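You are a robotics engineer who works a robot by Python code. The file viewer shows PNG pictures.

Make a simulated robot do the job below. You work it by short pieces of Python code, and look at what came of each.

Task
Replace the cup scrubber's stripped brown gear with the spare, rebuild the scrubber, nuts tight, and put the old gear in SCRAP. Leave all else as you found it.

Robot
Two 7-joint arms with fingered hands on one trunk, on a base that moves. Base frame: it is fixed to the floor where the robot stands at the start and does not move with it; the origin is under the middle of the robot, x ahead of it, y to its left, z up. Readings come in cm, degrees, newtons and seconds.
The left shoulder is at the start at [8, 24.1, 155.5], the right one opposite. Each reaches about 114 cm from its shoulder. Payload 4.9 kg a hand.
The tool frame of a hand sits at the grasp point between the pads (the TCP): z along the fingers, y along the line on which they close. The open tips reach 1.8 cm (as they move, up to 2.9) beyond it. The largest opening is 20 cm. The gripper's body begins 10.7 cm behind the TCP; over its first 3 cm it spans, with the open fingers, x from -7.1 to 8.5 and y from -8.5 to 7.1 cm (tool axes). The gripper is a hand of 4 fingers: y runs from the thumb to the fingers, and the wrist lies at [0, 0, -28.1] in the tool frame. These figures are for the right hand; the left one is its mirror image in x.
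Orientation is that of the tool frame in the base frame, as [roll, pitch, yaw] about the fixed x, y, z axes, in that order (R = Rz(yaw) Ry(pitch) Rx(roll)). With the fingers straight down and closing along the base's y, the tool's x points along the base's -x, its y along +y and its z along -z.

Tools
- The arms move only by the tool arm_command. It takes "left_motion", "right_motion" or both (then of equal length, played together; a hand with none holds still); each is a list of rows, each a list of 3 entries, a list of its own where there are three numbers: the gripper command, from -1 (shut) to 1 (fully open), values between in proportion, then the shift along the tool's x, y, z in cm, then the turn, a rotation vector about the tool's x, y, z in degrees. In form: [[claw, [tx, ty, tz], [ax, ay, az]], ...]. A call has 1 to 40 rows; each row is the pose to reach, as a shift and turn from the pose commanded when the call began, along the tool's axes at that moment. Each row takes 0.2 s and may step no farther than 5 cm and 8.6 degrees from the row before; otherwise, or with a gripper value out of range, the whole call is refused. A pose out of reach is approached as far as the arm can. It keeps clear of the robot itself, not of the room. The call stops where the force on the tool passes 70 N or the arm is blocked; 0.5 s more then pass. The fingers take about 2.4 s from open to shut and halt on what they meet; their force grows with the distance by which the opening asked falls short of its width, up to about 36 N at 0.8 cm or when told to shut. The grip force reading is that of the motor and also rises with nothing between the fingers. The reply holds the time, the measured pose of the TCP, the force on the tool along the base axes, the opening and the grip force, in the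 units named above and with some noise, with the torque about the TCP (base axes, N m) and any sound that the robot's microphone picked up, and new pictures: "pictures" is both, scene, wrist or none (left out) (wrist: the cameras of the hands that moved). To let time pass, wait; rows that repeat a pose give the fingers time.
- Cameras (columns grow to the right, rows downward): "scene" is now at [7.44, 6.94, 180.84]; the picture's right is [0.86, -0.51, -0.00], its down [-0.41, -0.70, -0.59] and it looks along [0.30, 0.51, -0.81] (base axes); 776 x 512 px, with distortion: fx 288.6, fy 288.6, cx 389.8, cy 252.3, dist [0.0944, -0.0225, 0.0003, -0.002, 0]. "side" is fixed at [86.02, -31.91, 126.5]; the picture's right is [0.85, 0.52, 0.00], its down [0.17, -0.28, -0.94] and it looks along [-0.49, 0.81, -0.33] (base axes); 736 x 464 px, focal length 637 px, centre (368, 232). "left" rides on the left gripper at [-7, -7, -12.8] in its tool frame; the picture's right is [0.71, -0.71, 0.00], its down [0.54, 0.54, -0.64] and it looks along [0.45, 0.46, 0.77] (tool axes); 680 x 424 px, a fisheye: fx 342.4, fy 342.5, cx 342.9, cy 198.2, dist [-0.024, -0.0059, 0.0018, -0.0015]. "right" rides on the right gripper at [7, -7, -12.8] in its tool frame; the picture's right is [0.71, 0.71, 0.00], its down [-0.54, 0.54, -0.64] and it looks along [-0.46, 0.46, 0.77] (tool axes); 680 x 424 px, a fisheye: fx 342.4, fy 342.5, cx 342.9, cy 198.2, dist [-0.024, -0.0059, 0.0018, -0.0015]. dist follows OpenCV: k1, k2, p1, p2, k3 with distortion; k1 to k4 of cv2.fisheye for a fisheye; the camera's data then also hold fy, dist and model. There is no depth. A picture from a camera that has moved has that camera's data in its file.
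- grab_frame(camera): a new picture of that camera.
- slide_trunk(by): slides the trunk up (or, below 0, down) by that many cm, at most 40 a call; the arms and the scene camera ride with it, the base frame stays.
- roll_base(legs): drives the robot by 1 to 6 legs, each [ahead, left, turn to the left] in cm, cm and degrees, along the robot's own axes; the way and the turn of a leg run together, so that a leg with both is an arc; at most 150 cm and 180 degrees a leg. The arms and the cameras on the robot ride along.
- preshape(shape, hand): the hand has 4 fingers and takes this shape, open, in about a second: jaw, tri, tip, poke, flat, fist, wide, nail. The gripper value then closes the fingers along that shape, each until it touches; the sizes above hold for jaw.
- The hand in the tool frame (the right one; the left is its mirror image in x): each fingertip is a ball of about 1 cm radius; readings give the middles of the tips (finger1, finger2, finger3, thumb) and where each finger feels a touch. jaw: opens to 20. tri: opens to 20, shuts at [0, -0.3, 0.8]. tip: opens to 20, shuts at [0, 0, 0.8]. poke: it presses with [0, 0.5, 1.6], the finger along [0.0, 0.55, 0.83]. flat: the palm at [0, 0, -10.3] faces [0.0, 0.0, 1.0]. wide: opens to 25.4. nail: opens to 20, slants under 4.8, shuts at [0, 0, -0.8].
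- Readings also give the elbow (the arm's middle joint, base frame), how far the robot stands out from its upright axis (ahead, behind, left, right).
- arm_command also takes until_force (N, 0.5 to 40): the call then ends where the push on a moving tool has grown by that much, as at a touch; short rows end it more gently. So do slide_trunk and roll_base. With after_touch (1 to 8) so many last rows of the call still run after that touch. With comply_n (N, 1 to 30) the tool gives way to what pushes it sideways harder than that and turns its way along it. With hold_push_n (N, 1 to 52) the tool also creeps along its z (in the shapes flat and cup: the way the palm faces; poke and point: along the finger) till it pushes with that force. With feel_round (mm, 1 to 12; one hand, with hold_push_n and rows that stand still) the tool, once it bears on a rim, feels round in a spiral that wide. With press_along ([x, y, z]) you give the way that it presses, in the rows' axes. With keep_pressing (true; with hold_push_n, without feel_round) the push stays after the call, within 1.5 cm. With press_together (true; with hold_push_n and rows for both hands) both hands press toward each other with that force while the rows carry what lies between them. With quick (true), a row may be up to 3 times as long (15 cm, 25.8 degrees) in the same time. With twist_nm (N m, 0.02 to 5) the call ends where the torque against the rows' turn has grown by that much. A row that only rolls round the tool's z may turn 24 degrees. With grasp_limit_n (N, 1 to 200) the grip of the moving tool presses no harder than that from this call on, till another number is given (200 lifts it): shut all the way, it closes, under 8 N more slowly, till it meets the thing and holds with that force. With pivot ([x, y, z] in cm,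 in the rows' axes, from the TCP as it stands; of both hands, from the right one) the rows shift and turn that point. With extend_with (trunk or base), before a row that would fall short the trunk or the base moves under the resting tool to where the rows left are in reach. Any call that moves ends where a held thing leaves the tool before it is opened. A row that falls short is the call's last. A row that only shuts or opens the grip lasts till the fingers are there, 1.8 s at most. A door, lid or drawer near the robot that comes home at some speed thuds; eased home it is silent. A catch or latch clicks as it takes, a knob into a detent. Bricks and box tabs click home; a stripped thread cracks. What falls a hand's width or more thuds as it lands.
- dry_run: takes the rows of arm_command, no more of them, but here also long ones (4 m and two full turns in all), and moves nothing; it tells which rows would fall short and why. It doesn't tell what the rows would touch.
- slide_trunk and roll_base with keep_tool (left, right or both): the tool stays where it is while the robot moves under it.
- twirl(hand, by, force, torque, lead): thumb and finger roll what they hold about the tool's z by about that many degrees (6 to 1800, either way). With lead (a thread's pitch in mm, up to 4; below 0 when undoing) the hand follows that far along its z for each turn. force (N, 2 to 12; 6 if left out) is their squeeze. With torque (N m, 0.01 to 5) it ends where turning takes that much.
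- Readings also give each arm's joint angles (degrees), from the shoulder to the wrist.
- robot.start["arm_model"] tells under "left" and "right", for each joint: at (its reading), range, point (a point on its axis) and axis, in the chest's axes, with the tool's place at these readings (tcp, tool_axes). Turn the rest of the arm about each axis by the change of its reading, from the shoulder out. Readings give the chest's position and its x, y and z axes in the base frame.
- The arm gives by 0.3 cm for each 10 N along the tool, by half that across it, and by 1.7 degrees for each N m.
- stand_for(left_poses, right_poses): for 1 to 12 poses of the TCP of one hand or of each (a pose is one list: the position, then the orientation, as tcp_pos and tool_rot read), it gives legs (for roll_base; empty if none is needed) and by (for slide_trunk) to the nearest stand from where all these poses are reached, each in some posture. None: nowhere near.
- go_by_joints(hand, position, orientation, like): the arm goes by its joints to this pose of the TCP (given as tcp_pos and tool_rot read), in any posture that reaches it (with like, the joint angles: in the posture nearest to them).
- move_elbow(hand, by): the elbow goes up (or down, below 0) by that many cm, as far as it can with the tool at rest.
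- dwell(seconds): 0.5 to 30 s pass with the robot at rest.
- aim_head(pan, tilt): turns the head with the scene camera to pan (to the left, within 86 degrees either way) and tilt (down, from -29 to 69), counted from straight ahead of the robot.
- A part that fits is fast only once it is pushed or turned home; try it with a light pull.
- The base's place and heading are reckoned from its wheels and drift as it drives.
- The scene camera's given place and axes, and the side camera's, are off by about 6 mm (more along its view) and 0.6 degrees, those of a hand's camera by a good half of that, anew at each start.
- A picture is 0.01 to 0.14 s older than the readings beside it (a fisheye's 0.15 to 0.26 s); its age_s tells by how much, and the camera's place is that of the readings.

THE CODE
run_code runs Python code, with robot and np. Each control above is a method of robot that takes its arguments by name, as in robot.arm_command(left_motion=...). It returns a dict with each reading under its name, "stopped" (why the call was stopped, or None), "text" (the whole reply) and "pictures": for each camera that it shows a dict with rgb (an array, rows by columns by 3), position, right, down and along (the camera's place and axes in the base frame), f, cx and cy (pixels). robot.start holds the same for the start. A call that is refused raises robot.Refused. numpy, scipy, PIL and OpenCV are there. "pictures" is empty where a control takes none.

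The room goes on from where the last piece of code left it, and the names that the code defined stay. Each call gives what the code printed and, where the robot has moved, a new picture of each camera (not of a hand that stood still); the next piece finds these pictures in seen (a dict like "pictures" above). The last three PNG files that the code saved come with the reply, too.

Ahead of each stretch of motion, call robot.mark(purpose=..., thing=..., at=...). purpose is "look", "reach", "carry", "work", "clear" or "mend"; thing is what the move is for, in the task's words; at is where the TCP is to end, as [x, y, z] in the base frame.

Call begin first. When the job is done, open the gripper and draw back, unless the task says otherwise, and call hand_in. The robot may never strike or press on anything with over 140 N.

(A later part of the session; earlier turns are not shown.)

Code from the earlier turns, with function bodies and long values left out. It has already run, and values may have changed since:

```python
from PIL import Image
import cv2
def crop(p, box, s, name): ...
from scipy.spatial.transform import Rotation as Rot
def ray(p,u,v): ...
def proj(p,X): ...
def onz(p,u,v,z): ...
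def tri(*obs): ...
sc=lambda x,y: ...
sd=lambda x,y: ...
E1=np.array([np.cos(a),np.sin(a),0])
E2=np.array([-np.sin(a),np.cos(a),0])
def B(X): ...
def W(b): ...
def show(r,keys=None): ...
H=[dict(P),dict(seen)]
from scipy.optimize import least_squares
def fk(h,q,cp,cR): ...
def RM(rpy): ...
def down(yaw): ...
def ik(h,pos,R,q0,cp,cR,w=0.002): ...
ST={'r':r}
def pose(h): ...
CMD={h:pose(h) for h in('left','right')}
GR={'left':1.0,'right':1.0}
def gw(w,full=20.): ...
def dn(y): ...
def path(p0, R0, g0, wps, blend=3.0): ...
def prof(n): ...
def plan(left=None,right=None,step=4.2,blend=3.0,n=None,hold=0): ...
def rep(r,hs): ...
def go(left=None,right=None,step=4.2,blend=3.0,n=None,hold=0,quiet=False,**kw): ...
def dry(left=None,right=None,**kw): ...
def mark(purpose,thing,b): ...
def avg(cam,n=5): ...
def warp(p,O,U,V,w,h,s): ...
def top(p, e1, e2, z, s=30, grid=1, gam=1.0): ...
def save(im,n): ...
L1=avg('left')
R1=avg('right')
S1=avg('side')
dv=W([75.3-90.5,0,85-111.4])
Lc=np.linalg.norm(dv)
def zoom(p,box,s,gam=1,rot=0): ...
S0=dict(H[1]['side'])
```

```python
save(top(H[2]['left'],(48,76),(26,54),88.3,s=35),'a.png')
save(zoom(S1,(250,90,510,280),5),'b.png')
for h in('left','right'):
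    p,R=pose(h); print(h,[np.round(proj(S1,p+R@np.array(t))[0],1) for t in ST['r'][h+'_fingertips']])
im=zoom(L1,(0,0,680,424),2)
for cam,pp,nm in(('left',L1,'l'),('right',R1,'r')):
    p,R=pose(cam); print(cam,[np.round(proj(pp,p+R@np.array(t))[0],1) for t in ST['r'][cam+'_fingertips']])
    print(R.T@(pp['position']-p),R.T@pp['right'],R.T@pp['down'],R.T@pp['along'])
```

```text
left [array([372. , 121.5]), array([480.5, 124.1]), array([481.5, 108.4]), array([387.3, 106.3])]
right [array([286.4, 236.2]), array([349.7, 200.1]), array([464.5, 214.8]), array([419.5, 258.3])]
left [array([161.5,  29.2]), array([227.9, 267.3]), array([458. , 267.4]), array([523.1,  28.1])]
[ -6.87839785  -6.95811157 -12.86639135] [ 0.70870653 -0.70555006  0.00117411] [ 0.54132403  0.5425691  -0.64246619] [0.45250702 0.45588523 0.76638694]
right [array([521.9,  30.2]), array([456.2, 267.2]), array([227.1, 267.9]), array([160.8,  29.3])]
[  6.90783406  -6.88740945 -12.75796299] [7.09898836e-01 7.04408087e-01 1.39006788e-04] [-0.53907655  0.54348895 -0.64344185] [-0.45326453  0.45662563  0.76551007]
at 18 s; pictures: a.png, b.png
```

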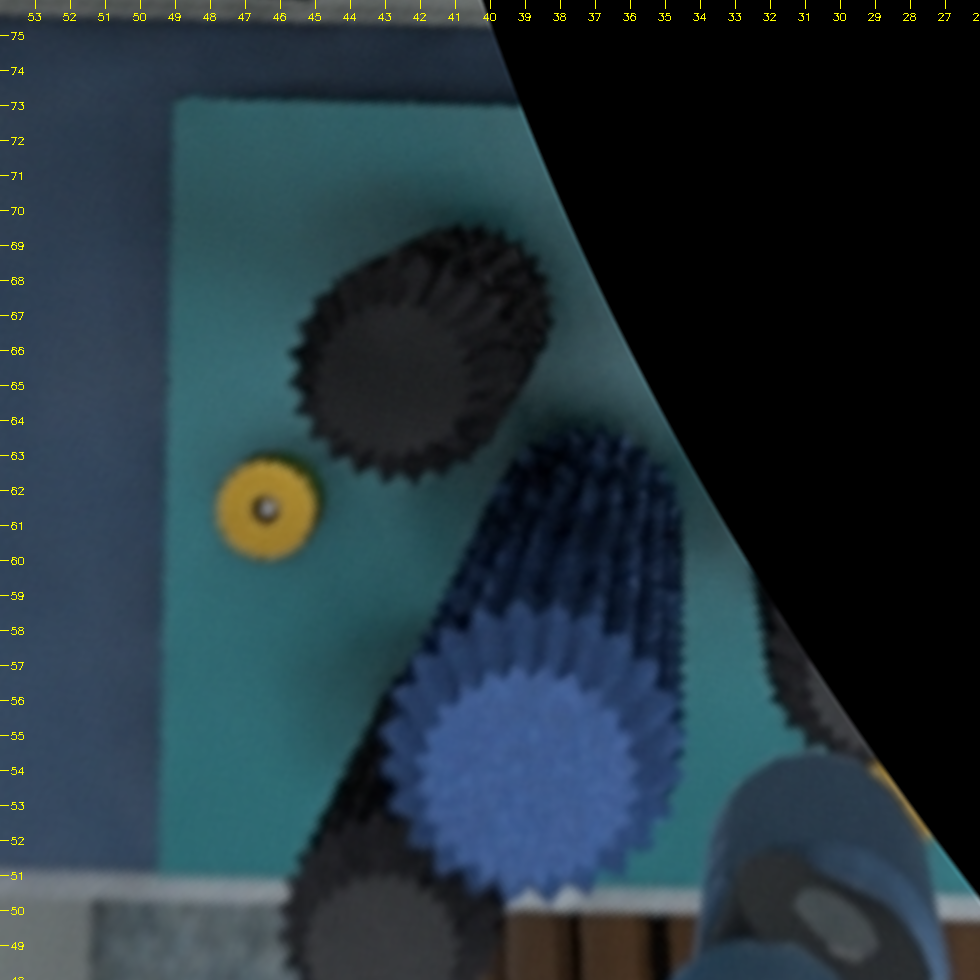

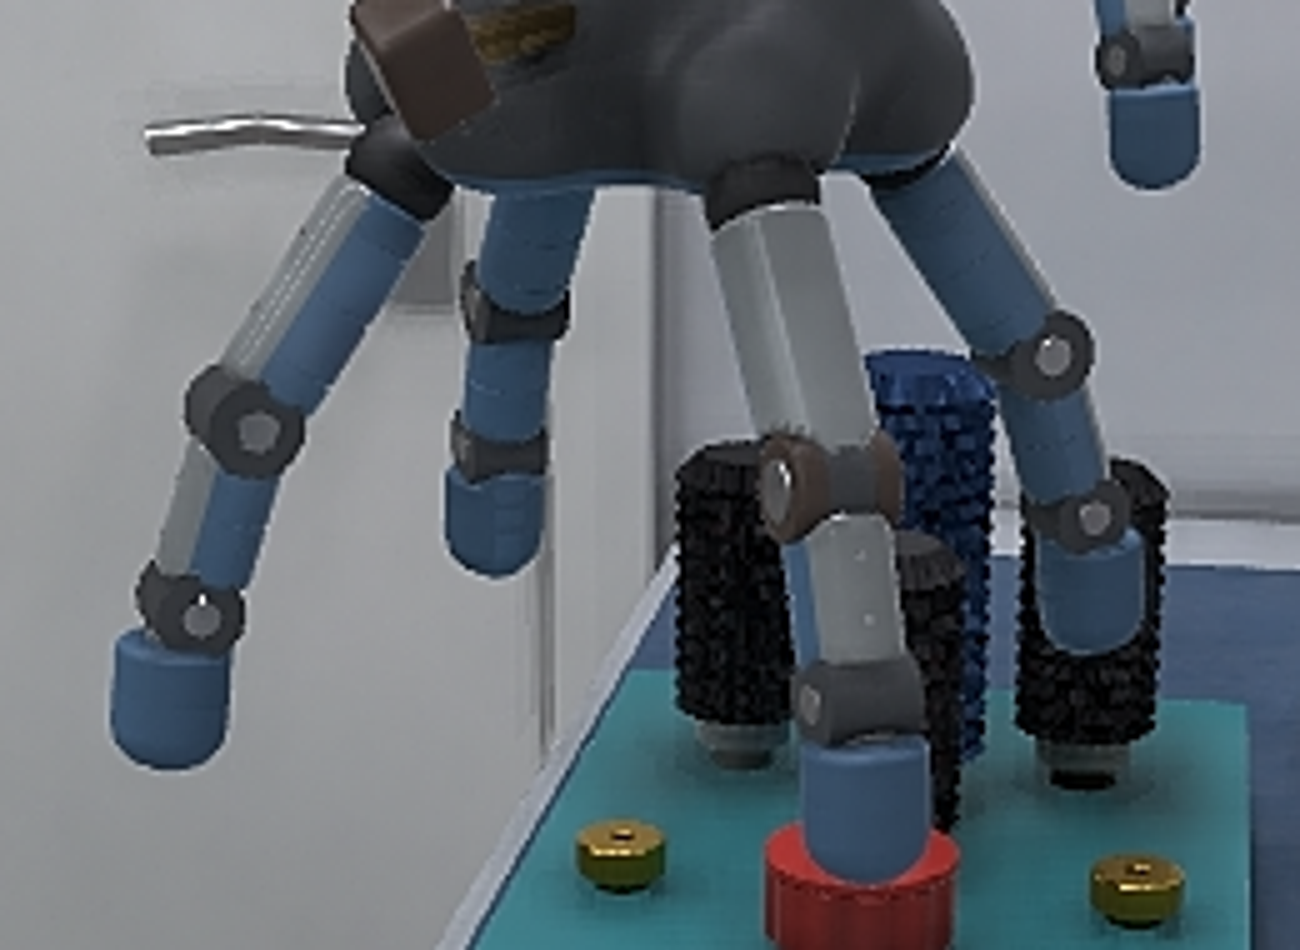

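```python
OBS=[]  # (camera key, picture, point name, u, v, sigma)
def ob_top(key,p,name,x,y,e1m,e2m,z,s,sig=0.5):
    u,v=proj(p,W([e1m-y/s,e2m-x/s,z]))[0]; OBS.append((key,p,name,u,v,sig))
for n,(x,y) in dict(blue=(587,246),bA=(909,350),bC=(412,625),nB=(894,203),nC=(254,477),crank=(1072,472),handle=(1203,432),BL=(158,101),BR=(1259,118)).items(): ob_top('left',L1,n,x,y,76,54,88.3,35)
for n,(x,y) in dict(blue=(532,775),bB=(393,375),nC=(266,509),BL=(175,98),FL=(158,873),bC=(382,950)).items(): ob_top('left',H[2]['left'],n,x,y,76,54,88.3,35,0.8)
for n,(x,y) in dict(nA=(213,607),nB=(720,521),crank=(502,612),handle=(515,573),bA=(445,258),bC=(222,162),bB=(560,117),FR=(127,957),BR=(954,793),FL=(114,341),spare=(403,1338)).items(): OBS.append(('right',R1,n,480-x/4-.5,400-y/4-.5,0.6))
for n,(x,y) in dict(blue=(718,88),bC=(483,217),bB=(975,236),bA=(682,346),nA=(310,750),nB=(1034,797),crank=(647,772),handle=(638,668),FR=(50,1013),BR=(1192,1100),BL=(1185,568),FL=(320,517)).items(): OBS.append(('side',S0,n,330+x/7-.5,150+y/7-.5,0.5))
OBS.append(('side',S0,'spare',325+337/11-.5,322+171/11-.5,0.4))
OBS.append(('right',H[2]['right'],'spare',483.0,188.5,1.0))
FT=[]
for h,i,x,y in [('right',0,170,716),('right',1,494,532),('right',2,1092,605),('right',3,866,825),('left',1,1154,147)]:
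    FT.append((pose(h),np.array(ST['r'][h+'_fingertips'][i]),250+x/5-.5,90+y/5-.5))
COR={k:np.zeros(6) for k in('left','right','side')}
def cor(p,c):
    A=np.array([p['right'],p['down'],p['along']]).T
    U,_,Vt=np.linalg.svd(A); A=U@Vt
    A2=A@Rot.from_rotvec(np.radians(c[3:])).as_matrix()
    q=dict(p); q['position']=np.array(p['position'])+A@c[:3]; q['right'],q['down'],q['along']=A2.T
    return q
PT={}; KNOWN={}
def BA(verbose=True):
    names=sorted({o[2] for o in OBS}); x0=[]
    for n in names:
        os_=[(o[1],o[3],o[4]) for o in OBS if o[2]==n]
        x0+=list(PT[n] if n in PT else tri(*os_)[0])
    views=list({id(o[1]) for o in OBS if o[0]!='side'})
    x0=np.r_[COR['left'],COR['right'],COR['side'],0,0,np.zeros(6*len(views)),x0]; k0=20+6*len(views)
    def f(x,det=False):
        C=dict(left=x[:6],right=x[6:12],side=x[12:18]); X=dict(zip(names,x[k0:].reshape(-1,3))); cache={}
        res=[x[:6]/[.3,.3,.3,.35,.35,.35],x[6:12]/[.3,.3,.3,.35,.35,.35],x[12:18]/[1.2,1.2,1.2,1,1,1],x[18:20]/[.3,.15],(x[20:k0].reshape(-1,6)/[.05,.05,.05,.06,.06,.06]).ravel()]
        for key,p,n,u,v,s in OBS:
            if id(p) not in cache:
                c=C[key]+(0 if key=='side' else x[20+6*views.index(id(p)):26+6*views.index(id(p))]); cache[id(p)]=cor(p,c)
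            e=proj(cache[id(p)],X[n])[0]-[u,v]; res.append(e/s)
            if det and np.linalg.norm(e)>2*s: print('  res',key,n,np.round(e,1))
        sp=cor(S0,C['side'])
        for (p,R),t,u,v in FT:
            t2=t+np.r_[t[:2]/np.linalg.norm(t[:2])*x[18],x[19]]
            e=proj(sp,p+R@t2)[0]-[u,v]; res.append(e/0.7)
            if det and np.linalg.norm(e)>1.4: print('  ft',np.round(e,1))
        for n,(Xk,sg) in KNOWN.items(): res.append((X[n]-Xk)/sg)
        for grp in(('FL','FR','BL','BR'),('nA','nB','nC'),('bA','bB','bC')):
            z=np.array([X[g][2] for g in grp]); res.append((z-z.mean())/0.04)
        return np.concatenate(res)
    s=least_squares(f,x0,loss='soft_l1'); x=s.x; f(x,True)
    COR.update(left=x[:6],right=x[6:12],side=x[12:18]); PT.update(zip(names,x[k0:].reshape(-1,3)))
    cov=np.linalg.inv(s.jac.T@s.jac); sd_=np.sqrt(np.diag(cov))
    if verbose:
        for k in COR: print(k,np.round(COR[k],2))
        print('tip',np.round(x[18:20],2),'cost',round(s.cost,1))
        for i,n in enumerate(names): print(n,B(PT[n]),np.round(sd_[k0+3*i:k0+3*i+3],2))
BA()
```

```text
left [-0.39  0.22 -0.06 -0.03  0.11  0.41]
right [-0.07 -0.09  0.51  0.04 -0.11  0.46]
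side [-0.78  0.31 -0.15 -0.12  0.58  0.49]
tip [ 0.4  -0.03] cost 14.1
BL [73.38 49.26 88.36] [0.09 0.11 0.19]
BR [72.62 17.78 88.37] [0.12 0.11 0.19]
FL [50.82 49.86 88.36] [0.13 0.16 0.19]
FR [50.07 18.37 88.36] [0.13 0.14 0.19]
bA [61.63 30.76 99.24] [0.07 0.09 0.17]
bB [67.64 40.53 99.24] [0.08 0.08 0.17]
bC [56.16 40.79 99.23] [0.06 0.07 0.17]
blue [ 61.78  37.32 103.28] [0.06 0.06 0.17]
crank [61.51 24.5  91.78] [0.08 0.1  0.17]
handle [61.46 22.6  94.76] [0.08 0.11 0.17]
nA [53.75 29.02 90.07] [0.12 0.16 0.19]
nB [69.46 28.64 90.07] [0.1  0.09 0.18]
nC [62.05 46.15 90.06] [0.08 0.08 0.19]
spare [54.83  7.14 88.05] [0.09 0.14 0.19]
at 18 s; pictures: none, as the robot has not moved
```

```python
def tips(h):
    r=ST['r']; t=np.array(r[h+'_fingertips']); p,R=pose(h)
    return t,np.array([B(p+R@x) for x in t])
PB={k:B(v) for k,v in PT.items()}
mark("reach","blue brush",[61.78,37.32,103.3])
r=go(left=[(W([61.78,37.32,107]),dn(45),gw(9)),(W([61.78,37.32,103.3]),None,gw(7))],hold=1)
print(*tips('left'))
```

```text
t 20.2 stopped: None {"left joints allow a turn about the tool's z of": [140.0, -190.0]}
  left B [ 61.67  37.43 103.34] rot [179.8, -0.1, 66.4] F [-0.13  0.48  0.6 ] T [-0.    0.02  0.02] w 7.68 gf 0.0 q [1.5, 1.8, -19.3, 95.4, 0.7, -96.9, -26.6] {}
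[[-4.57 -0.05  0.76]
 [ 0.03  4.58  0.78]
 [ 4.59 -0.04  0.88]
 [-0.04 -4.88  0.87]] [[ 58.41  34.22 102.57]
 [ 64.94  34.21 102.58]
 [ 64.88  40.7  102.47]
 [ 58.19  40.84 102.45]]
at 20 s; pictures: scene, left, side
```

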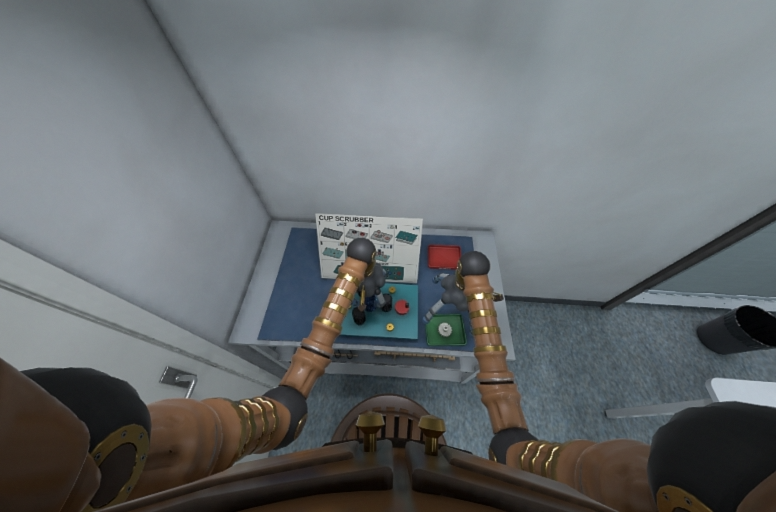

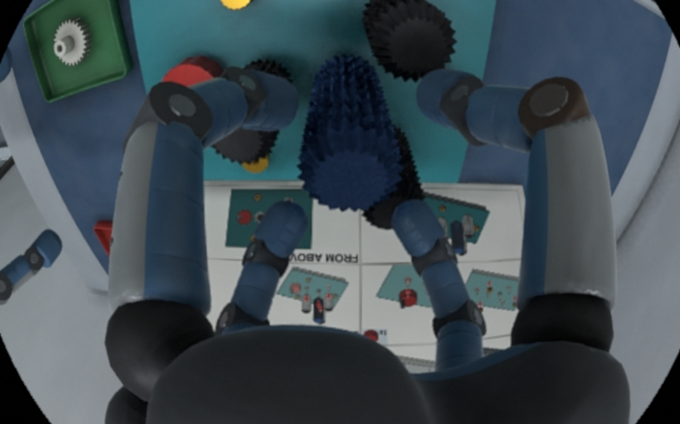

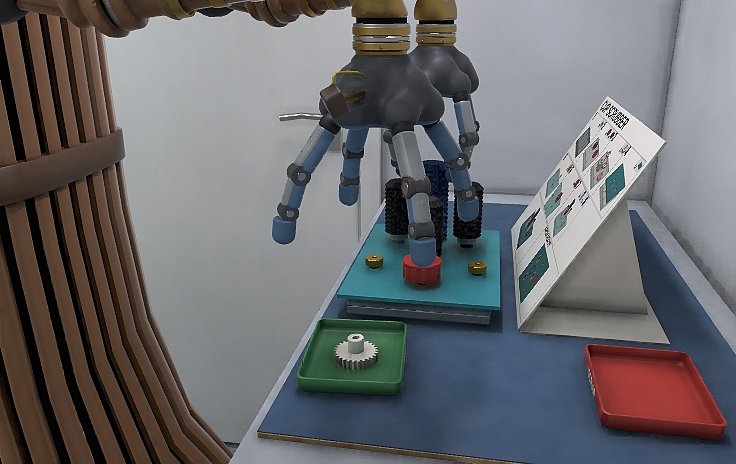

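```python
ps=[robot.grab_frame(camera='left')['pictures']['left'] for _ in range(8)]
print(np.array([np.r_[p['position'],p['right'],p['along']] for p in ps]))
L2=avg('left',4)
save(top(cor(L2,COR['left']),(56,68),(31,43),103.28,s=70,gam=0.6),'a.png')
print(ST['r']['text'])
```

```text
[[ 3.4730e+01  5.3610e+01  1.1614e+02 -3.6260e-01  9.3190e-01 -1.8000e-03
   6.0010e-01  2.3210e-01 -7.6540e-01]
 [ 3.4730e+01  5.3610e+01  1.1614e+02 -3.6260e-01  9.3190e-01 -1.8000e-03
   6.0010e-01  2.3210e-01 -7.6540e-01]
 [ 3.4730e+01  5.3610e+01  1.1614e+02 -3.6260e-01  9.3190e-01 -1.8000e-03
   6.0010e-01  2.3210e-01 -7.6540e-01]
 [ 3.4730e+01  5.3610e+01  1.1614e+02 -3.6260e-01  9.3190e-01 -1.8000e-03
   6.0010e-01  2.3210e-01 -7.6540e-01]
 [ 3.4730e+01  5.3610e+01  1.1614e+02 -3.6260e-01  9.3190e-01 -1.8000e-03
   6.0010e-01  2.3210e-01 -7.6540e-01]
 [ 3.4730e+01  5.3610e+01  1.1614e+02 -3.6260e-01  9.3190e-01 -1.8000e-03
   6.0010e-01  2.3210e-01 -7.6540e-01]
 [ 3.4730e+01  5.3610e+01  1.1614e+02 -3.6260e-01  9.3190e-01 -1.8000e-03
   6.0010e-01  2.3210e-01 -7.6540e-01]
 [ 3.4730e+01  5.3610e+01  1.1614e+02 -3.6260e-01  9.3190e-01 -1.8000e-03
   6.0010e-01  2.3210e-01 -7.6540e-01]]
time: 20.2
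left_tcp_pos: [43.86, 57.27, 103.34]
left_tool_rot: [179.8, -0.1, 66.4]
left_contact_force: [-0.3, 0.4, 0.6]
left_ft_torque: [-0.01, 0.02, 0.02]
left_width: 7.68
left_grasp_force: 0.0
left_shape: jaw
left_fingertips: [[-4.57, -0.05, 0.76], [0.03, 4.58, 0.78], [4.59, -0.04, 0.88], [-0.04, -4.88, 0.87]]
left_joint angles: [1.5, 1.8, -19.3, 95.4, 0.7, -96.9, -26.6]
left_elbow: [1.96, 55.12, 130.72]
right_tcp_pos: [51.51, 27.45, 104.11]
right_tool_rot: [179.9, -0.1, -128.7]
right_contact_force: [0.6, -0.3, -0.2]
right_ft_torque: [-0.01, 0.02, -0.03]
right_width: 19.99
right_grasp_force: 0.1
right_shape: jaw
right_fingertips: [[10.84, -0.06, 0.8], [0.0, 10.8, 0.82], [-10.83, 0.03, 0.73], [0.0, -10.92, 0.78]]
right_joint angles: [-13.9, -5.0, 8.0, 103.5, 0.7, -98.5, -114.7]
right_elbow: [13.97, 8.86, 130.3]
left joints allow a turn about the tool's z of: [140.0, -190.0]
trunk travel left (down, up): [-76.9, 7.1]
robot x, y, heading: [-2.36, 29.21, 20.9]
stands out: [60.8, 30.0, 32.1, 33.6]
chest position: [-1.83, 29.26, 175.1]
chest axes: [[0.9355, 0.3532, -0.0026], [-0.3532, 0.9355, 0.0003], [0.0026, 0.0007, 1.0]]
head pan, tilt: [3.0, 58.0]
at 20 s; pictures: a.png
```

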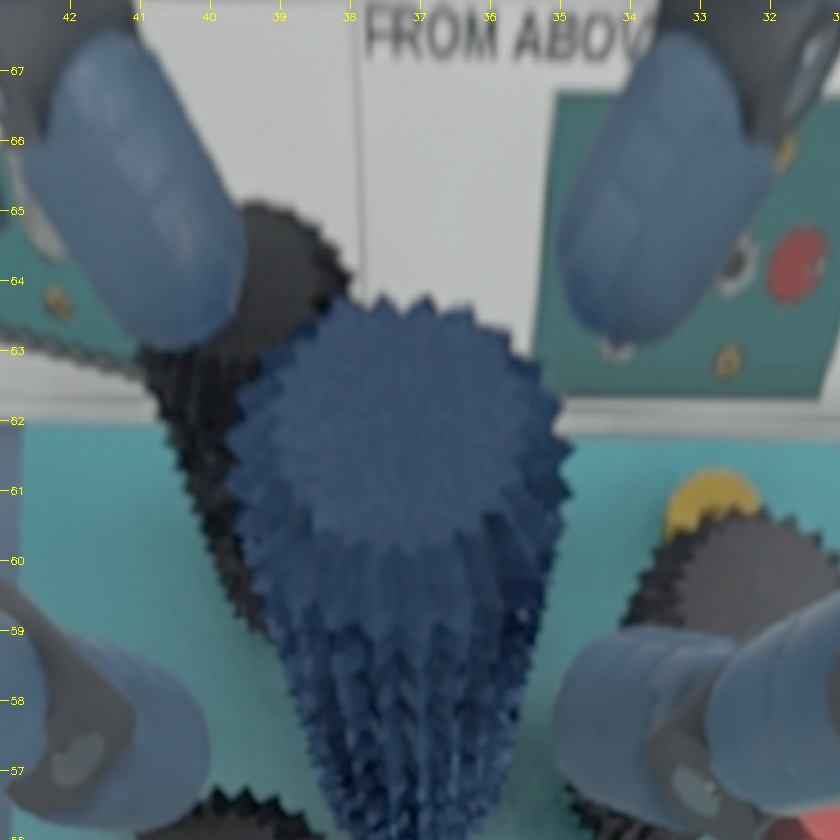

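```python
def sync(*hs):
    for h in hs or('left','right'): CMD[h]=pose(h)
def center(h):
    t,tb=tips(h); p,R=pose(h); c=np.array([(t[0,0]+t[2,0])/2,(t[1,1]+t[3,1])/2,0]); return np.round(c,2),B(p+R@c),round(abs(t[0,0]-t[2,0])-2,2),round(abs(t[1,1]-t[3,1])-2,2)
def grip(h,g,rows=1,**kw):
    r=robot.arm_command(**{h+'_motion':[[g,[0,0,0],[0,0,0]]]*rows},**kw); ST['r']=r; GR[h]=g; rep(r,[h]); print('  centre',*center(h)); return r
sync()
mark("reach","blue brush",[61.78,37.3,101.8])
r=go(left=[(W([61.78,37.3,101.8]),dn(45),gw(6))],n=3)
r=grip('left',-1,rows=2,grasp_limit_n=24)
print(r['text'])
```

```text
t 21.3 stopped: None {"left joints allow a turn about the tool's z of": [140.0, -190.0]}
  left B [ 61.63  37.41 101.64] rot [-179.9, 0.0, 66.3] F [1.06 0.23 0.  ] T [ 0.01 -0.01  0.03] w 6.03 gf 0.0 q [1.4, 1.8, -19.3, 93.1, 0.7, -94.8, -26.5] {'left_touch': [[-2.45, -0.03, 0.48], [0.09, 2.38, 0.45], [2.52, 0.07, 0.59], [-0.04, -2.61, 0.49]]}
t 22.5 stopped: None {"left joints allow a turn about the tool's z of": [140.0, -190.0]}
  left B [ 61.62  37.4  101.6 ] rot [-179.9, 0.0, 66.3] F [-0.45 -0.04  0.5 ] T [-0.02 -0.03  0.02] w 5.46 gf 24.4 q [1.4, 1.8, -19.3, 93.1, 0.7, -94.7, -26.5] {'left_mean force': [0.08, 0.06, 0.17], 'left_touch': [[-2.57, 0.0, 0.58], [0.03, 2.4, 0.65], [2.52, 0.02, 0.59], [-0.08, -2.6, 0.57]]}
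  centre [-0.01 -0.14  0.  ] [ 61.51  37.49 101.6 ] 4.47 4.38
time: 22.5
left_tcp_pos: [43.82, 57.23, 101.6]
left_tool_rot: [-179.9, 0.0, 66.3]
left_contact_force: [-0.4, -0.2, 0.5]
left_mean force: [0.08, 0.06, 0.17]
left_ft_torque: [-0.01, -0.04, 0.02]
left_width: 5.46
left_grasp_force: 24.4
left_shape: jaw
left_fingertips: [[-3.25, 0.02, 0.58], [0.04, 3.05, 0.56], [3.22, 0.02, 0.68], [0.0, -3.33, 0.55]]
left_touch: [[-2.57, 0.0, 0.58], [0.03, 2.4, 0.65], [2.52, 0.02, 0.59], [-0.08, -2.6, 0.57]]
left_joint angles: [1.4, 1.8, -19.3, 93.1, 0.7, -94.7, -26.5]
left_elbow: [2.28, 55.23, 130.47]
right_tcp_pos: [51.52, 27.46, 104.11]
right_tool_rot: [179.9, -0.1, -128.7]
right_contact_force: [0.8, 0.1, -0.2]
right_mean force: [0.0, -0.27, -0.13]
right_ft_torque: [-0.01, -0.01, 0.0]
right_width: 19.99
right_grasp_force: 0.1
right_shape: jaw
right_fingertips: [[10.84, -0.06, 0.8], [0.0, 10.8, 0.82], [-10.83, 0.03, 0.73], [0.0, -10.92, 0.78]]
right_joint angles: [-13.9, -5.0, 8.0, 103.5, 0.7, -98.5, -114.7]
right_elbow: [13.97, 8.86, 130.3]
left joints allow a turn about the tool's z of: [140.0, -190.0]
trunk travel left (down, up): [-76.9, 7.1]
robot x, y, heading: [-2.36, 29.21, 20.9]
stands out: [60.8, 30.0, 32.1, 33.6]
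chest position: [-1.81, 29.27, 175.1]
chest axes: [[0.9355, 0.3532, -0.0028], [-0.3532, 0.9356, 0.0003], [0.0027, 0.0007, 1.0]]
head pan, tilt: [3.0, 58.0]
at 23 s; pictures: scene, left, side
```

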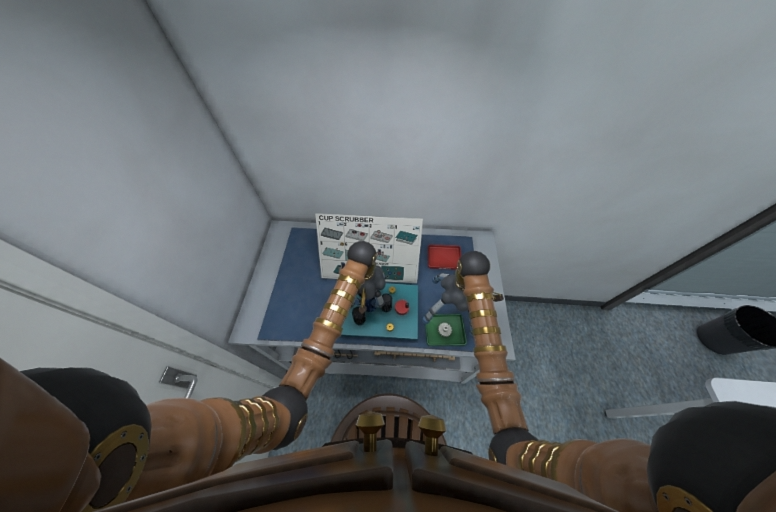

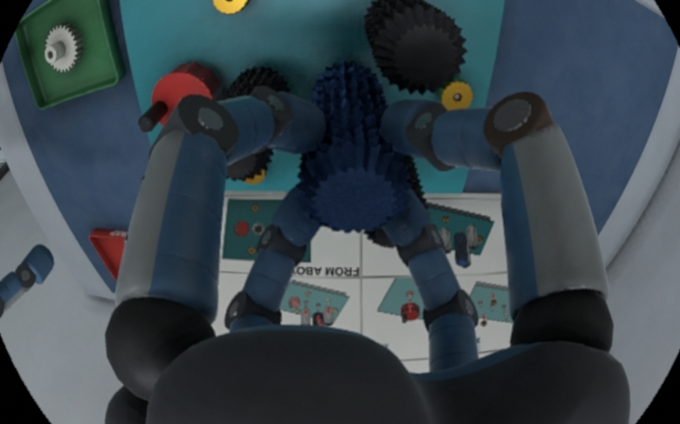

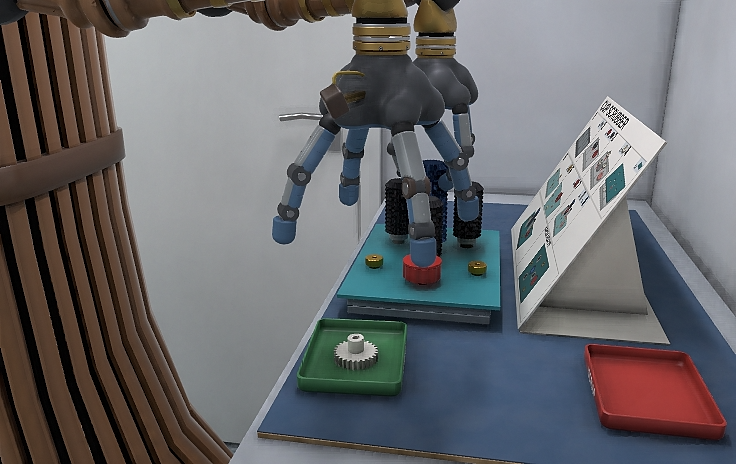

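```python
REC={}
def rec(name,h): 
    REC[name]=dict(h=h,pose=pose(h),tips=np.array(ST['r'][h+'_fingertips']),touch=ST['r'].get(h+'_touch'),q=ST['r'][h+'_joint angles'],pic=avg(h,3))
def zrows(h,zs,g=None,**kw):
    # zs: cumulative heights (up positive), straight up in the room
    p0,R0=CMD[h]; g=GR[h] if g is None else g
    rows=[[g,[float(c) for c in R0.T@np.array([0,0,z])],[0,0,0]] for z in zs]
    r=robot.arm_command(**{h+'_motion':rows},**kw); ST['r']=r; GR[h]=g; sync(h); rep(r,[h]); return r
rec('blue_home','left'); sync()
mark("work","blue brush",[61.62,37.4,107])
r=zrows('left',[.15,.3,.45,.6,.8,1.0,1.3,1.7,2.2,2.7,3.2,3.7,4.2,4.7,5.2],until_force=7)
print(center('left'))
```

```text
t 25.9 stopped: None {"left joints allow a turn about the tool's z of": [140.0, -200.0]}
  left B [ 61.69  37.37 107.01] rot [-180.0, 0.0, 66.3] F [ 0.25 -0.74 -2.  ] T [0.01 0.01 0.02] w 5.46 gf 24.4 q [1.3, 2.2, -19.1, 100.0, 0.8, -102.0, -26.4] {'left_touch': [[-2.5, 0.04, 0.54], [-0.04, 2.48, 0.61], [2.51, -0.01, 0.59], [-0.01, -2.67, 0.56]]}
(array([-0.01, -0.14,  0.  ]), array([ 61.58,  37.46, 107.01]), np.float64(4.47), np.float64(4.38))
at 26 s; pictures: scene, left, side
```

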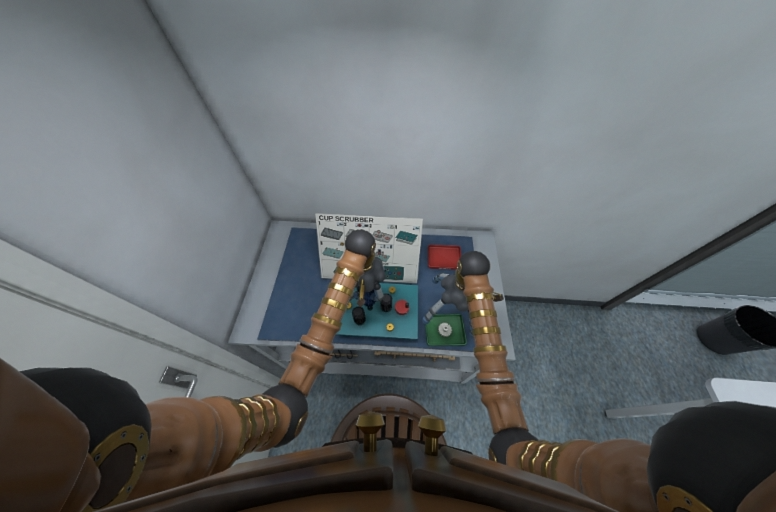

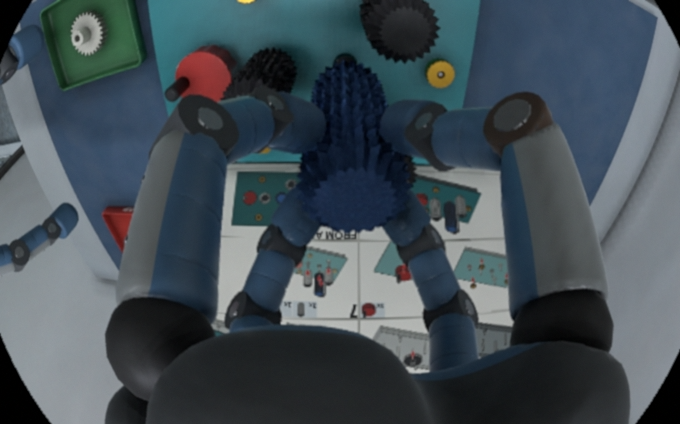

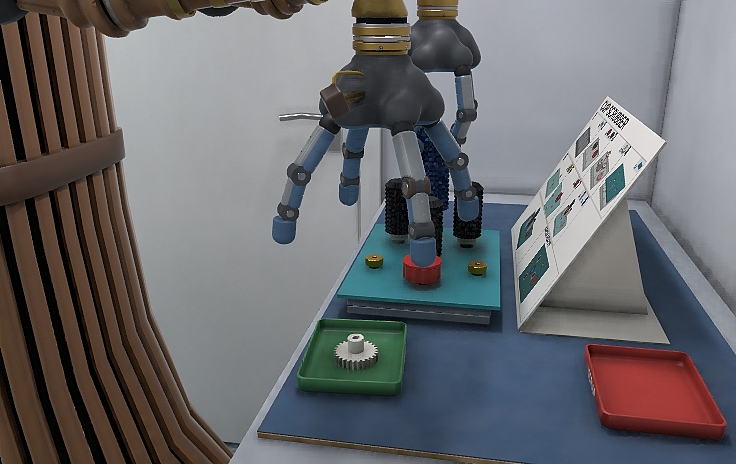

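```python
R2=avg('right',4); L3=avg('left',3)
save(np.hstack([zoom(R2,(300,200,460,390),5,0.6,180),zoom(L3,(270,0,430,190),5,0.6,180)]),'a.png')
```

```text
at 26 s; pictures: a.png
```

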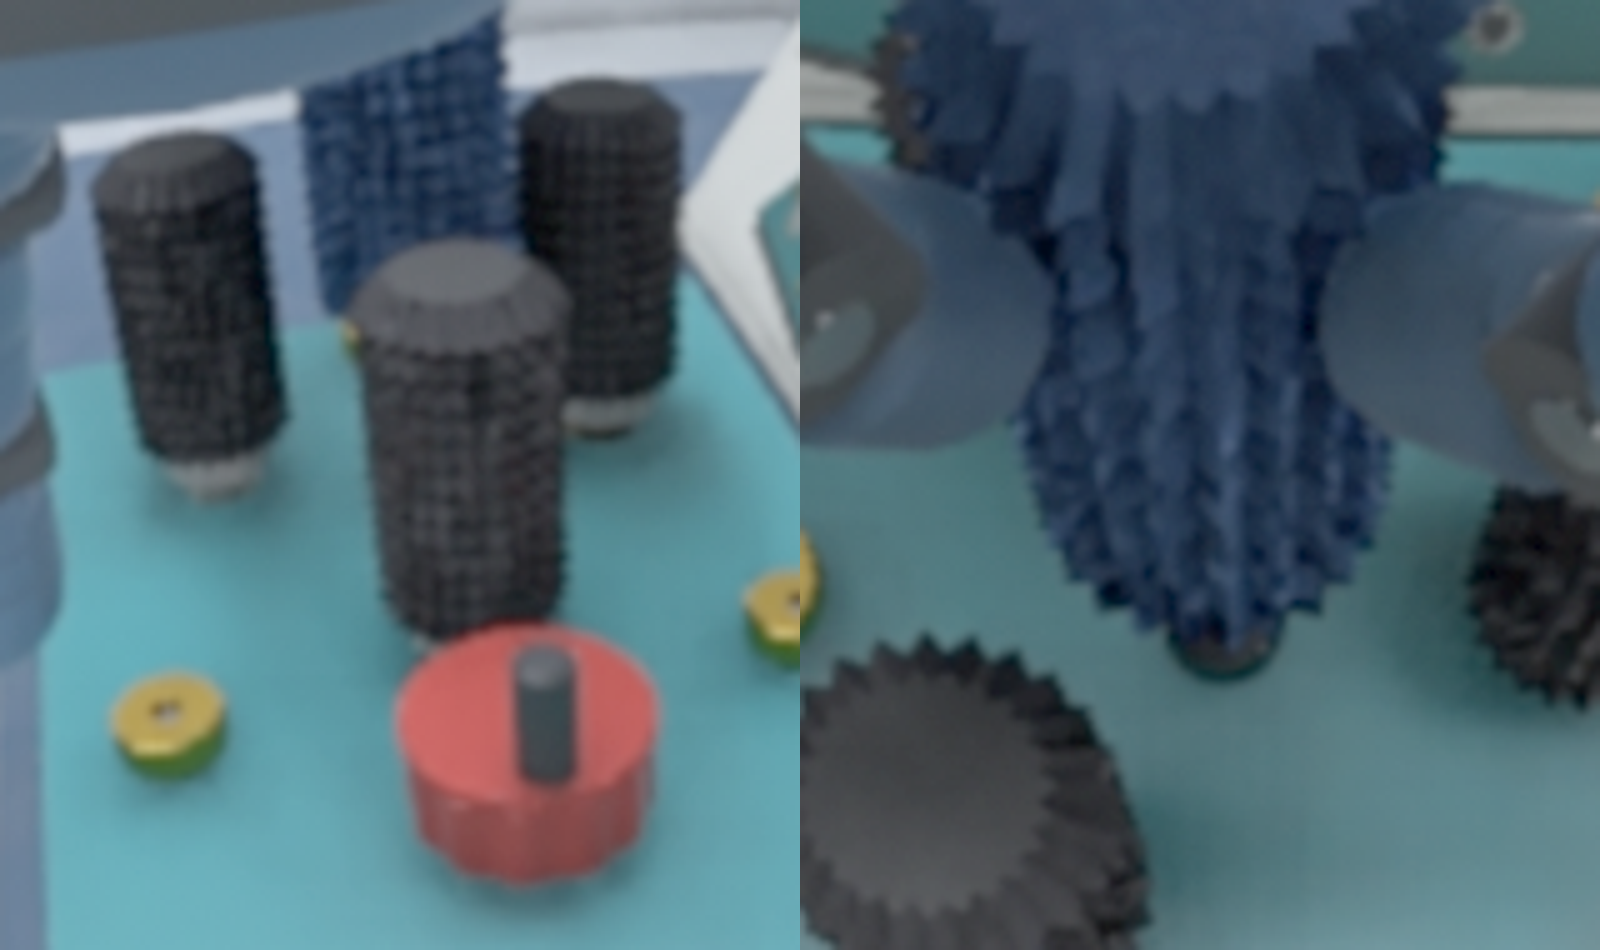

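```python
SPOT=dict(blue=(67,69),bB=(67,58),bC=(55,69),bA=(55,58))
mark("carry","blue brush",[67,69,97.7])
r=go(left=[(W([61.7,37.4,113.5]),dn(45),None),(W([63,48,113.5]),None,None),(W([67,69,108]),None,None),(W([67,69,99.4]),None,None)],blend=4)
r=zrows('left',-np.arange(1,16)*0.2,until_force=2.5)
```

```text
t 30.1 stopped: None {"left joints allow a turn about the tool's z of": [110.0, -240.0]}
  left B [66.97 69.12 99.4 ] rot [-179.8, 0.0, 66.2] F [-0.15  0.17 -0.2 ] T [-0.    0.02  0.01] w 5.44 gf 23.7 q [20.9, 9.8, -1.9, 80.3, 0.3, -90.1, -63.6] {'left_touch': [[-2.47, -0.11, 0.63], [-0.03, 2.48, 0.67], [2.46, -0.03, 0.58], [0.05, -2.63, 0.61]]}
t 33.2 stopped: stopped in row 13 (left hand): the force on the tool changed by as much as was asked; the commanded pose now lies on the row's line, as far along as the tool got {"left joints allow a turn about the tool's z of": [110.0, -240.0], 'stopped in row 13 (left hand)': "the force on the tool changed by as much as was asked; the commanded pose now lies on the row's line, as far along as the tool got"}
  left B [67.16 68.89 97.  ] rot [-179.9, 0.1, 66.2] F [-0.6   0.12  0.8 ] T [0.01 0.04 0.01] w 5.43 gf 23.6 q [20.9, 10.3, -1.8, 76.4, 0.3, -86.7, -63.6] {'left_touch': [[-2.46, 0.01, 0.56], [-0.06, 2.35, 0.61], [2.42, 0.07, 0.67], [-0.01, -2.63, 0.63]]}
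at 33 s; pictures: scene, left, side
```

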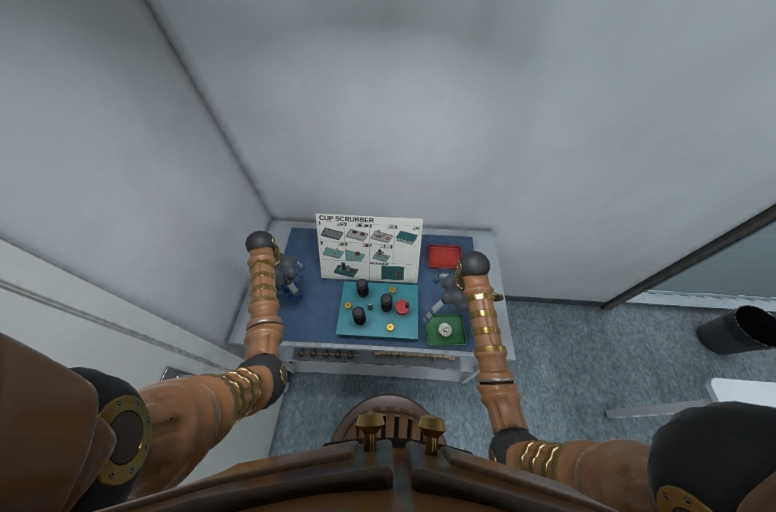

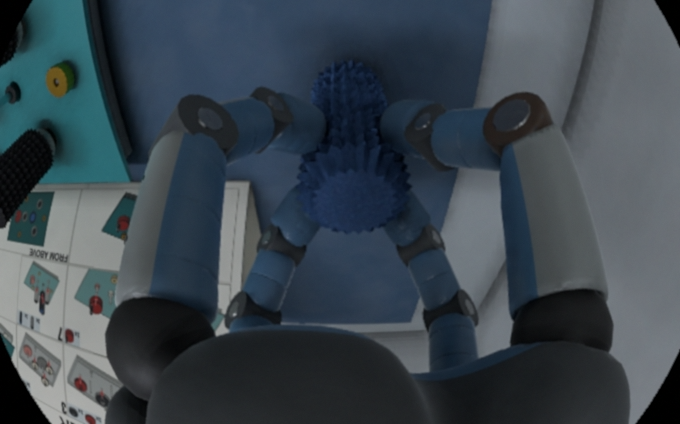

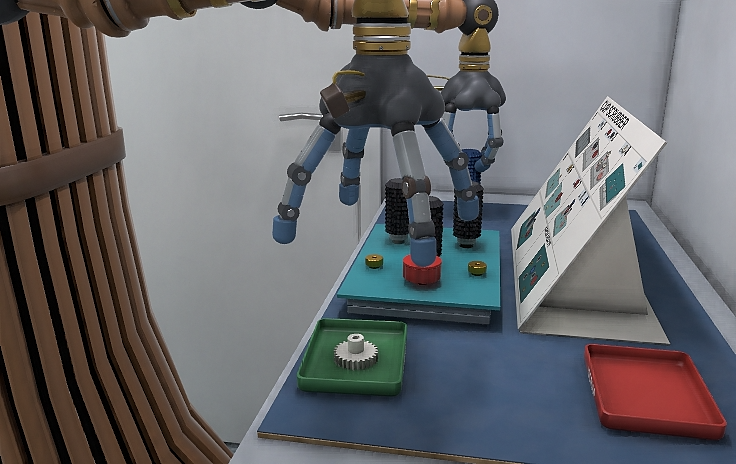

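```python
rec('blue_park','left')
mark("clear","blue brush",[67.1,68.9,104])
r=grip('left',gw(8.0))
mark("reach","black brush",[67.5,40.6,100.5])
r=go(left=[(W([67.15,68.9,105]),dn(45),None),(W([67.5,40.6,105]),None,None),(W([67.5,40.6,100.3]),None,gw(7.5))],hold=1)
L4=avg('left',3)
save(top(cor(L4,COR['left']),(62,74),(34,46),99.24,s=70,gam=0.6),'a.png')
```

```text
t 34.6 stopped: None {"left joints allow a turn about the tool's z of": [110.0, -240.0]}
  left B [67.15 68.94 97.  ] rot [180.0, 0.0, 66.2] F [-0.6   0.66  0.5 ] T [ 0.04 -0.01 -0.01] w 8.09 gf 0.1 q [20.9, 10.3, -1.8, 76.4, 0.3, -86.7, -63.6] {'left_mean force': [-0.03, -0.26, 0.57]}
  centre [-0.02  0.03  0.  ] [67.16 68.9  97.  ] 8.02 7.96
t 38.0 stopped: None {"left joints allow a turn about the tool's z of": [140.0, -200.0]}
  left B [ 67.45  40.56 100.18] rot [-179.9, 0.0, 66.2] F [ 0.37 -0.15  0.5 ] T [ 0.02 -0.02  0.  ] w 7.7 gf 0.0 q [0.3, 8.3, -14.3, 83.5, 2.0, -91.6, -30.6] {}
at 38 s; pictures: scene, left, side, a.png
```

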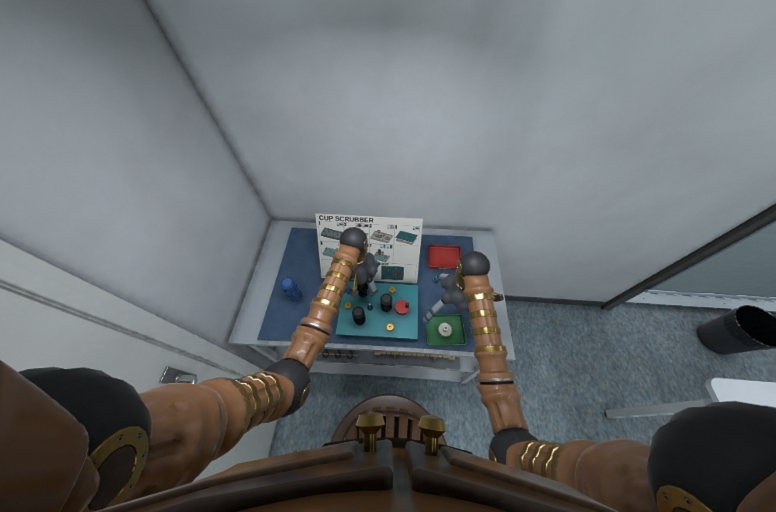

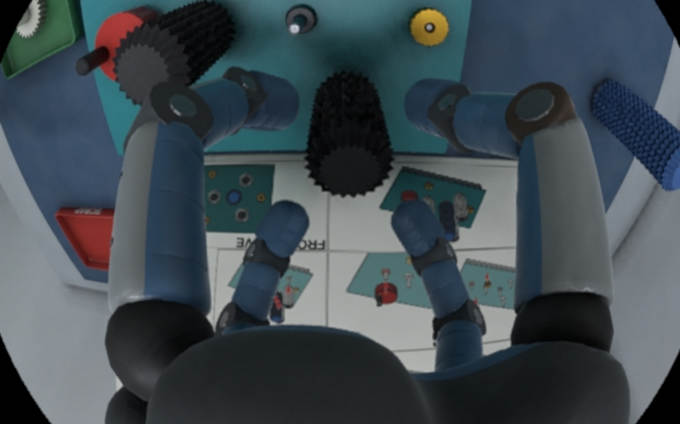

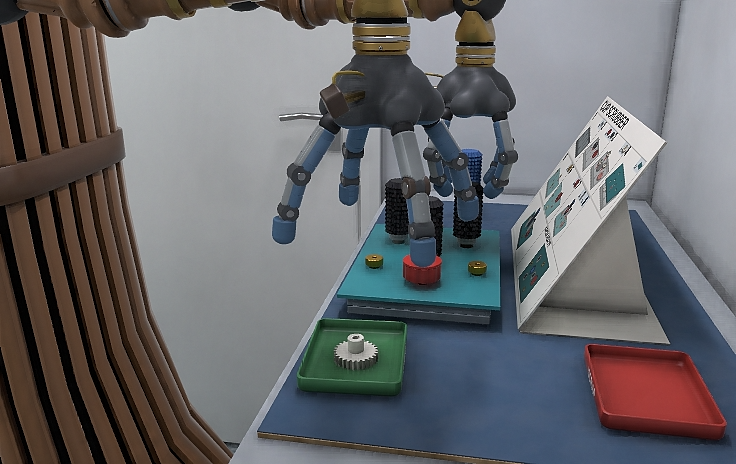

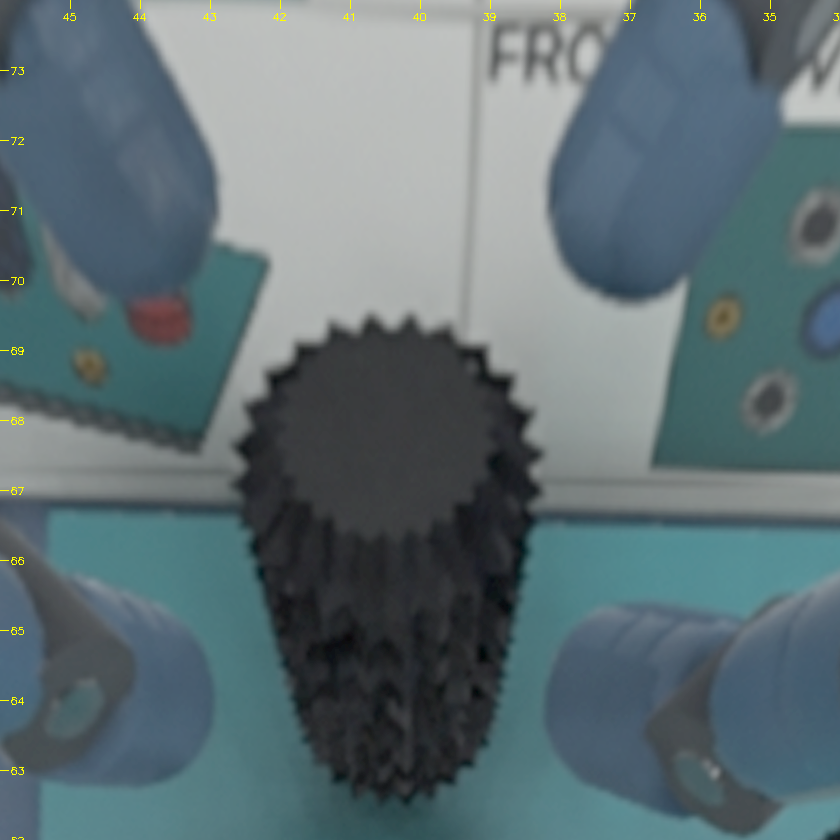

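```python
def take_brush(name,xy):
    mark("reach","black brush",[*xy,97.2])
    go(left=[(W([*xy,97.2]),dn(45),gw(6.2))],n=4)
    r=grip('left',-1,rows=2,grasp_limit_n=24)
    rec(name+'_home','left'); sync('left')
    mark("work","black brush",[*xy,102])
    return zrows('left',[.15,.3,.5,.8,1.2,1.7,2.2,2.7,3.2,3.7,4.2],until_force=7)
def park_brush(name,zc=108.8):
    b=B(pose('left')[0]); s=SPOT[name]; zt=B(REC[name+'_home']['pose'][0])[2]-4.6
    mark("carry","black brush",[*s,zt])
    go(left=[(W([b[0],b[1],zc]),dn(45),None),(W([*s,zc-1]),None,None),(W([*s,zt+0.9]),None,None)],blend=3)
    r=zrows('left',-np.arange(1,11)*0.17,until_force=2.5)
    rec(name+'_park','left'); return r
r=take_brush('bB',(67.5,40.62))
if not r['stopped']: park_brush('bB')
save(zoom(L4,(270,0,460,60),7,0.7,180),'a.png')
```

```text
t 39.9 stopped: None {"left joints allow a turn about the tool's z of": [140.0, -200.0]}
  left B [67.38 40.76 97.15] rot [180.0, 0.0, 66.2] F [-0.69  0.16  0.4 ] T [0.01 0.01 0.03] w 6.17 gf 0.2 q [0.3, 8.7, -14.2, 78.7, 2.1, -87.2, -30.8] {}
t 41.6 stopped: None {"left joints allow a turn about the tool's z of": [140.0, -200.0]}
  left B [67.4  40.76 97.14] rot [-179.9, 0.0, 66.2] F [-0.79 -0.66  0.  ] T [ 0.02 -0.04  0.  ] w 3.96 gf 24.2 q [0.3, 8.8, -14.2, 78.7, 2.1, -87.2, -30.8] {'left_mean force': [-0.24, -0.08, 0.03], 'left_touch': [[-2.33, 0.02, 0.73], [-0.05, 2.49, 0.74], [2.15, -0.05, 0.69], [-0.05, -1.86, 0.71]]}
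  centre [-0.01  0.27  0.  ] [67.59 40.56 97.14] 3.7 3.67
t 44.2 stopped: None {"left joints allow a turn about the tool's z of": [140.0, -200.0]}
  left B [ 67.26  40.76 101.38] rot [180.0, 0.0, 66.2] F [-0.3  -0.21 -0.4 ] T [-0.05  0.03  0.03] w 3.96 gf 24.2 q [0.5, 7.9, -14.0, 85.7, 1.9, -93.3, -30.9] {'left_touch': [[-2.29, -0.02, 0.79], [-0.03, 2.55, 0.71], [2.17, 0.02, 0.61], [0.05, -1.97, 0.7]]}
t 47.3 stopped: None {"left joints allow a turn about the tool's z of": [120.0, -220.0]}
  left B [67.26 58.18 93.42] rot [-179.9, 0.0, 66.2] F [ 0.5  -0.09 -0.7 ] T [ 0.01 -0.01 -0.02] w 3.96 gf 23.9 q [12.2, 8.2, -5.3, 74.0, 0.7, -82.2, -51.5] {'left_touch': [[-2.31, 0.0, 0.74], [-0.04, 2.51, 0.69], [2.26, 0.0, 0.71], [-0.01, -1.83, 0.71]]}
t 49.5 stopped: stopped in row 9 (left hand): the force on the tool changed by as much as was asked; the commanded pose now lies on the row's line, as far along as the tool got {"left joints allow a turn about the tool's z of": [120.0, -220.0], 'stopped in row 9 (left hand)': "the force on the tool changed by as much as was asked; the commanded pose now lies on the row's line, as far along as the tool got"}
  left B [67.19 57.97 92.4 ] rot [180.0, 0.0, 66.2] F [0.76 0.03 0.7 ] T [-0.04 -0.01  0.02] w 3.96 gf 24.0 q [12.1, 8.4, -5.4, 72.3, 0.8, -80.7, -51.4] {'left_touch': [[-2.27, -0.01, 0.71], [0.03, 2.52, 0.68], [2.19, -0.05, 0.66], [0.0, -1.95, 0.68]]}
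at 49 s; pictures: scene, left, side, a.png
```

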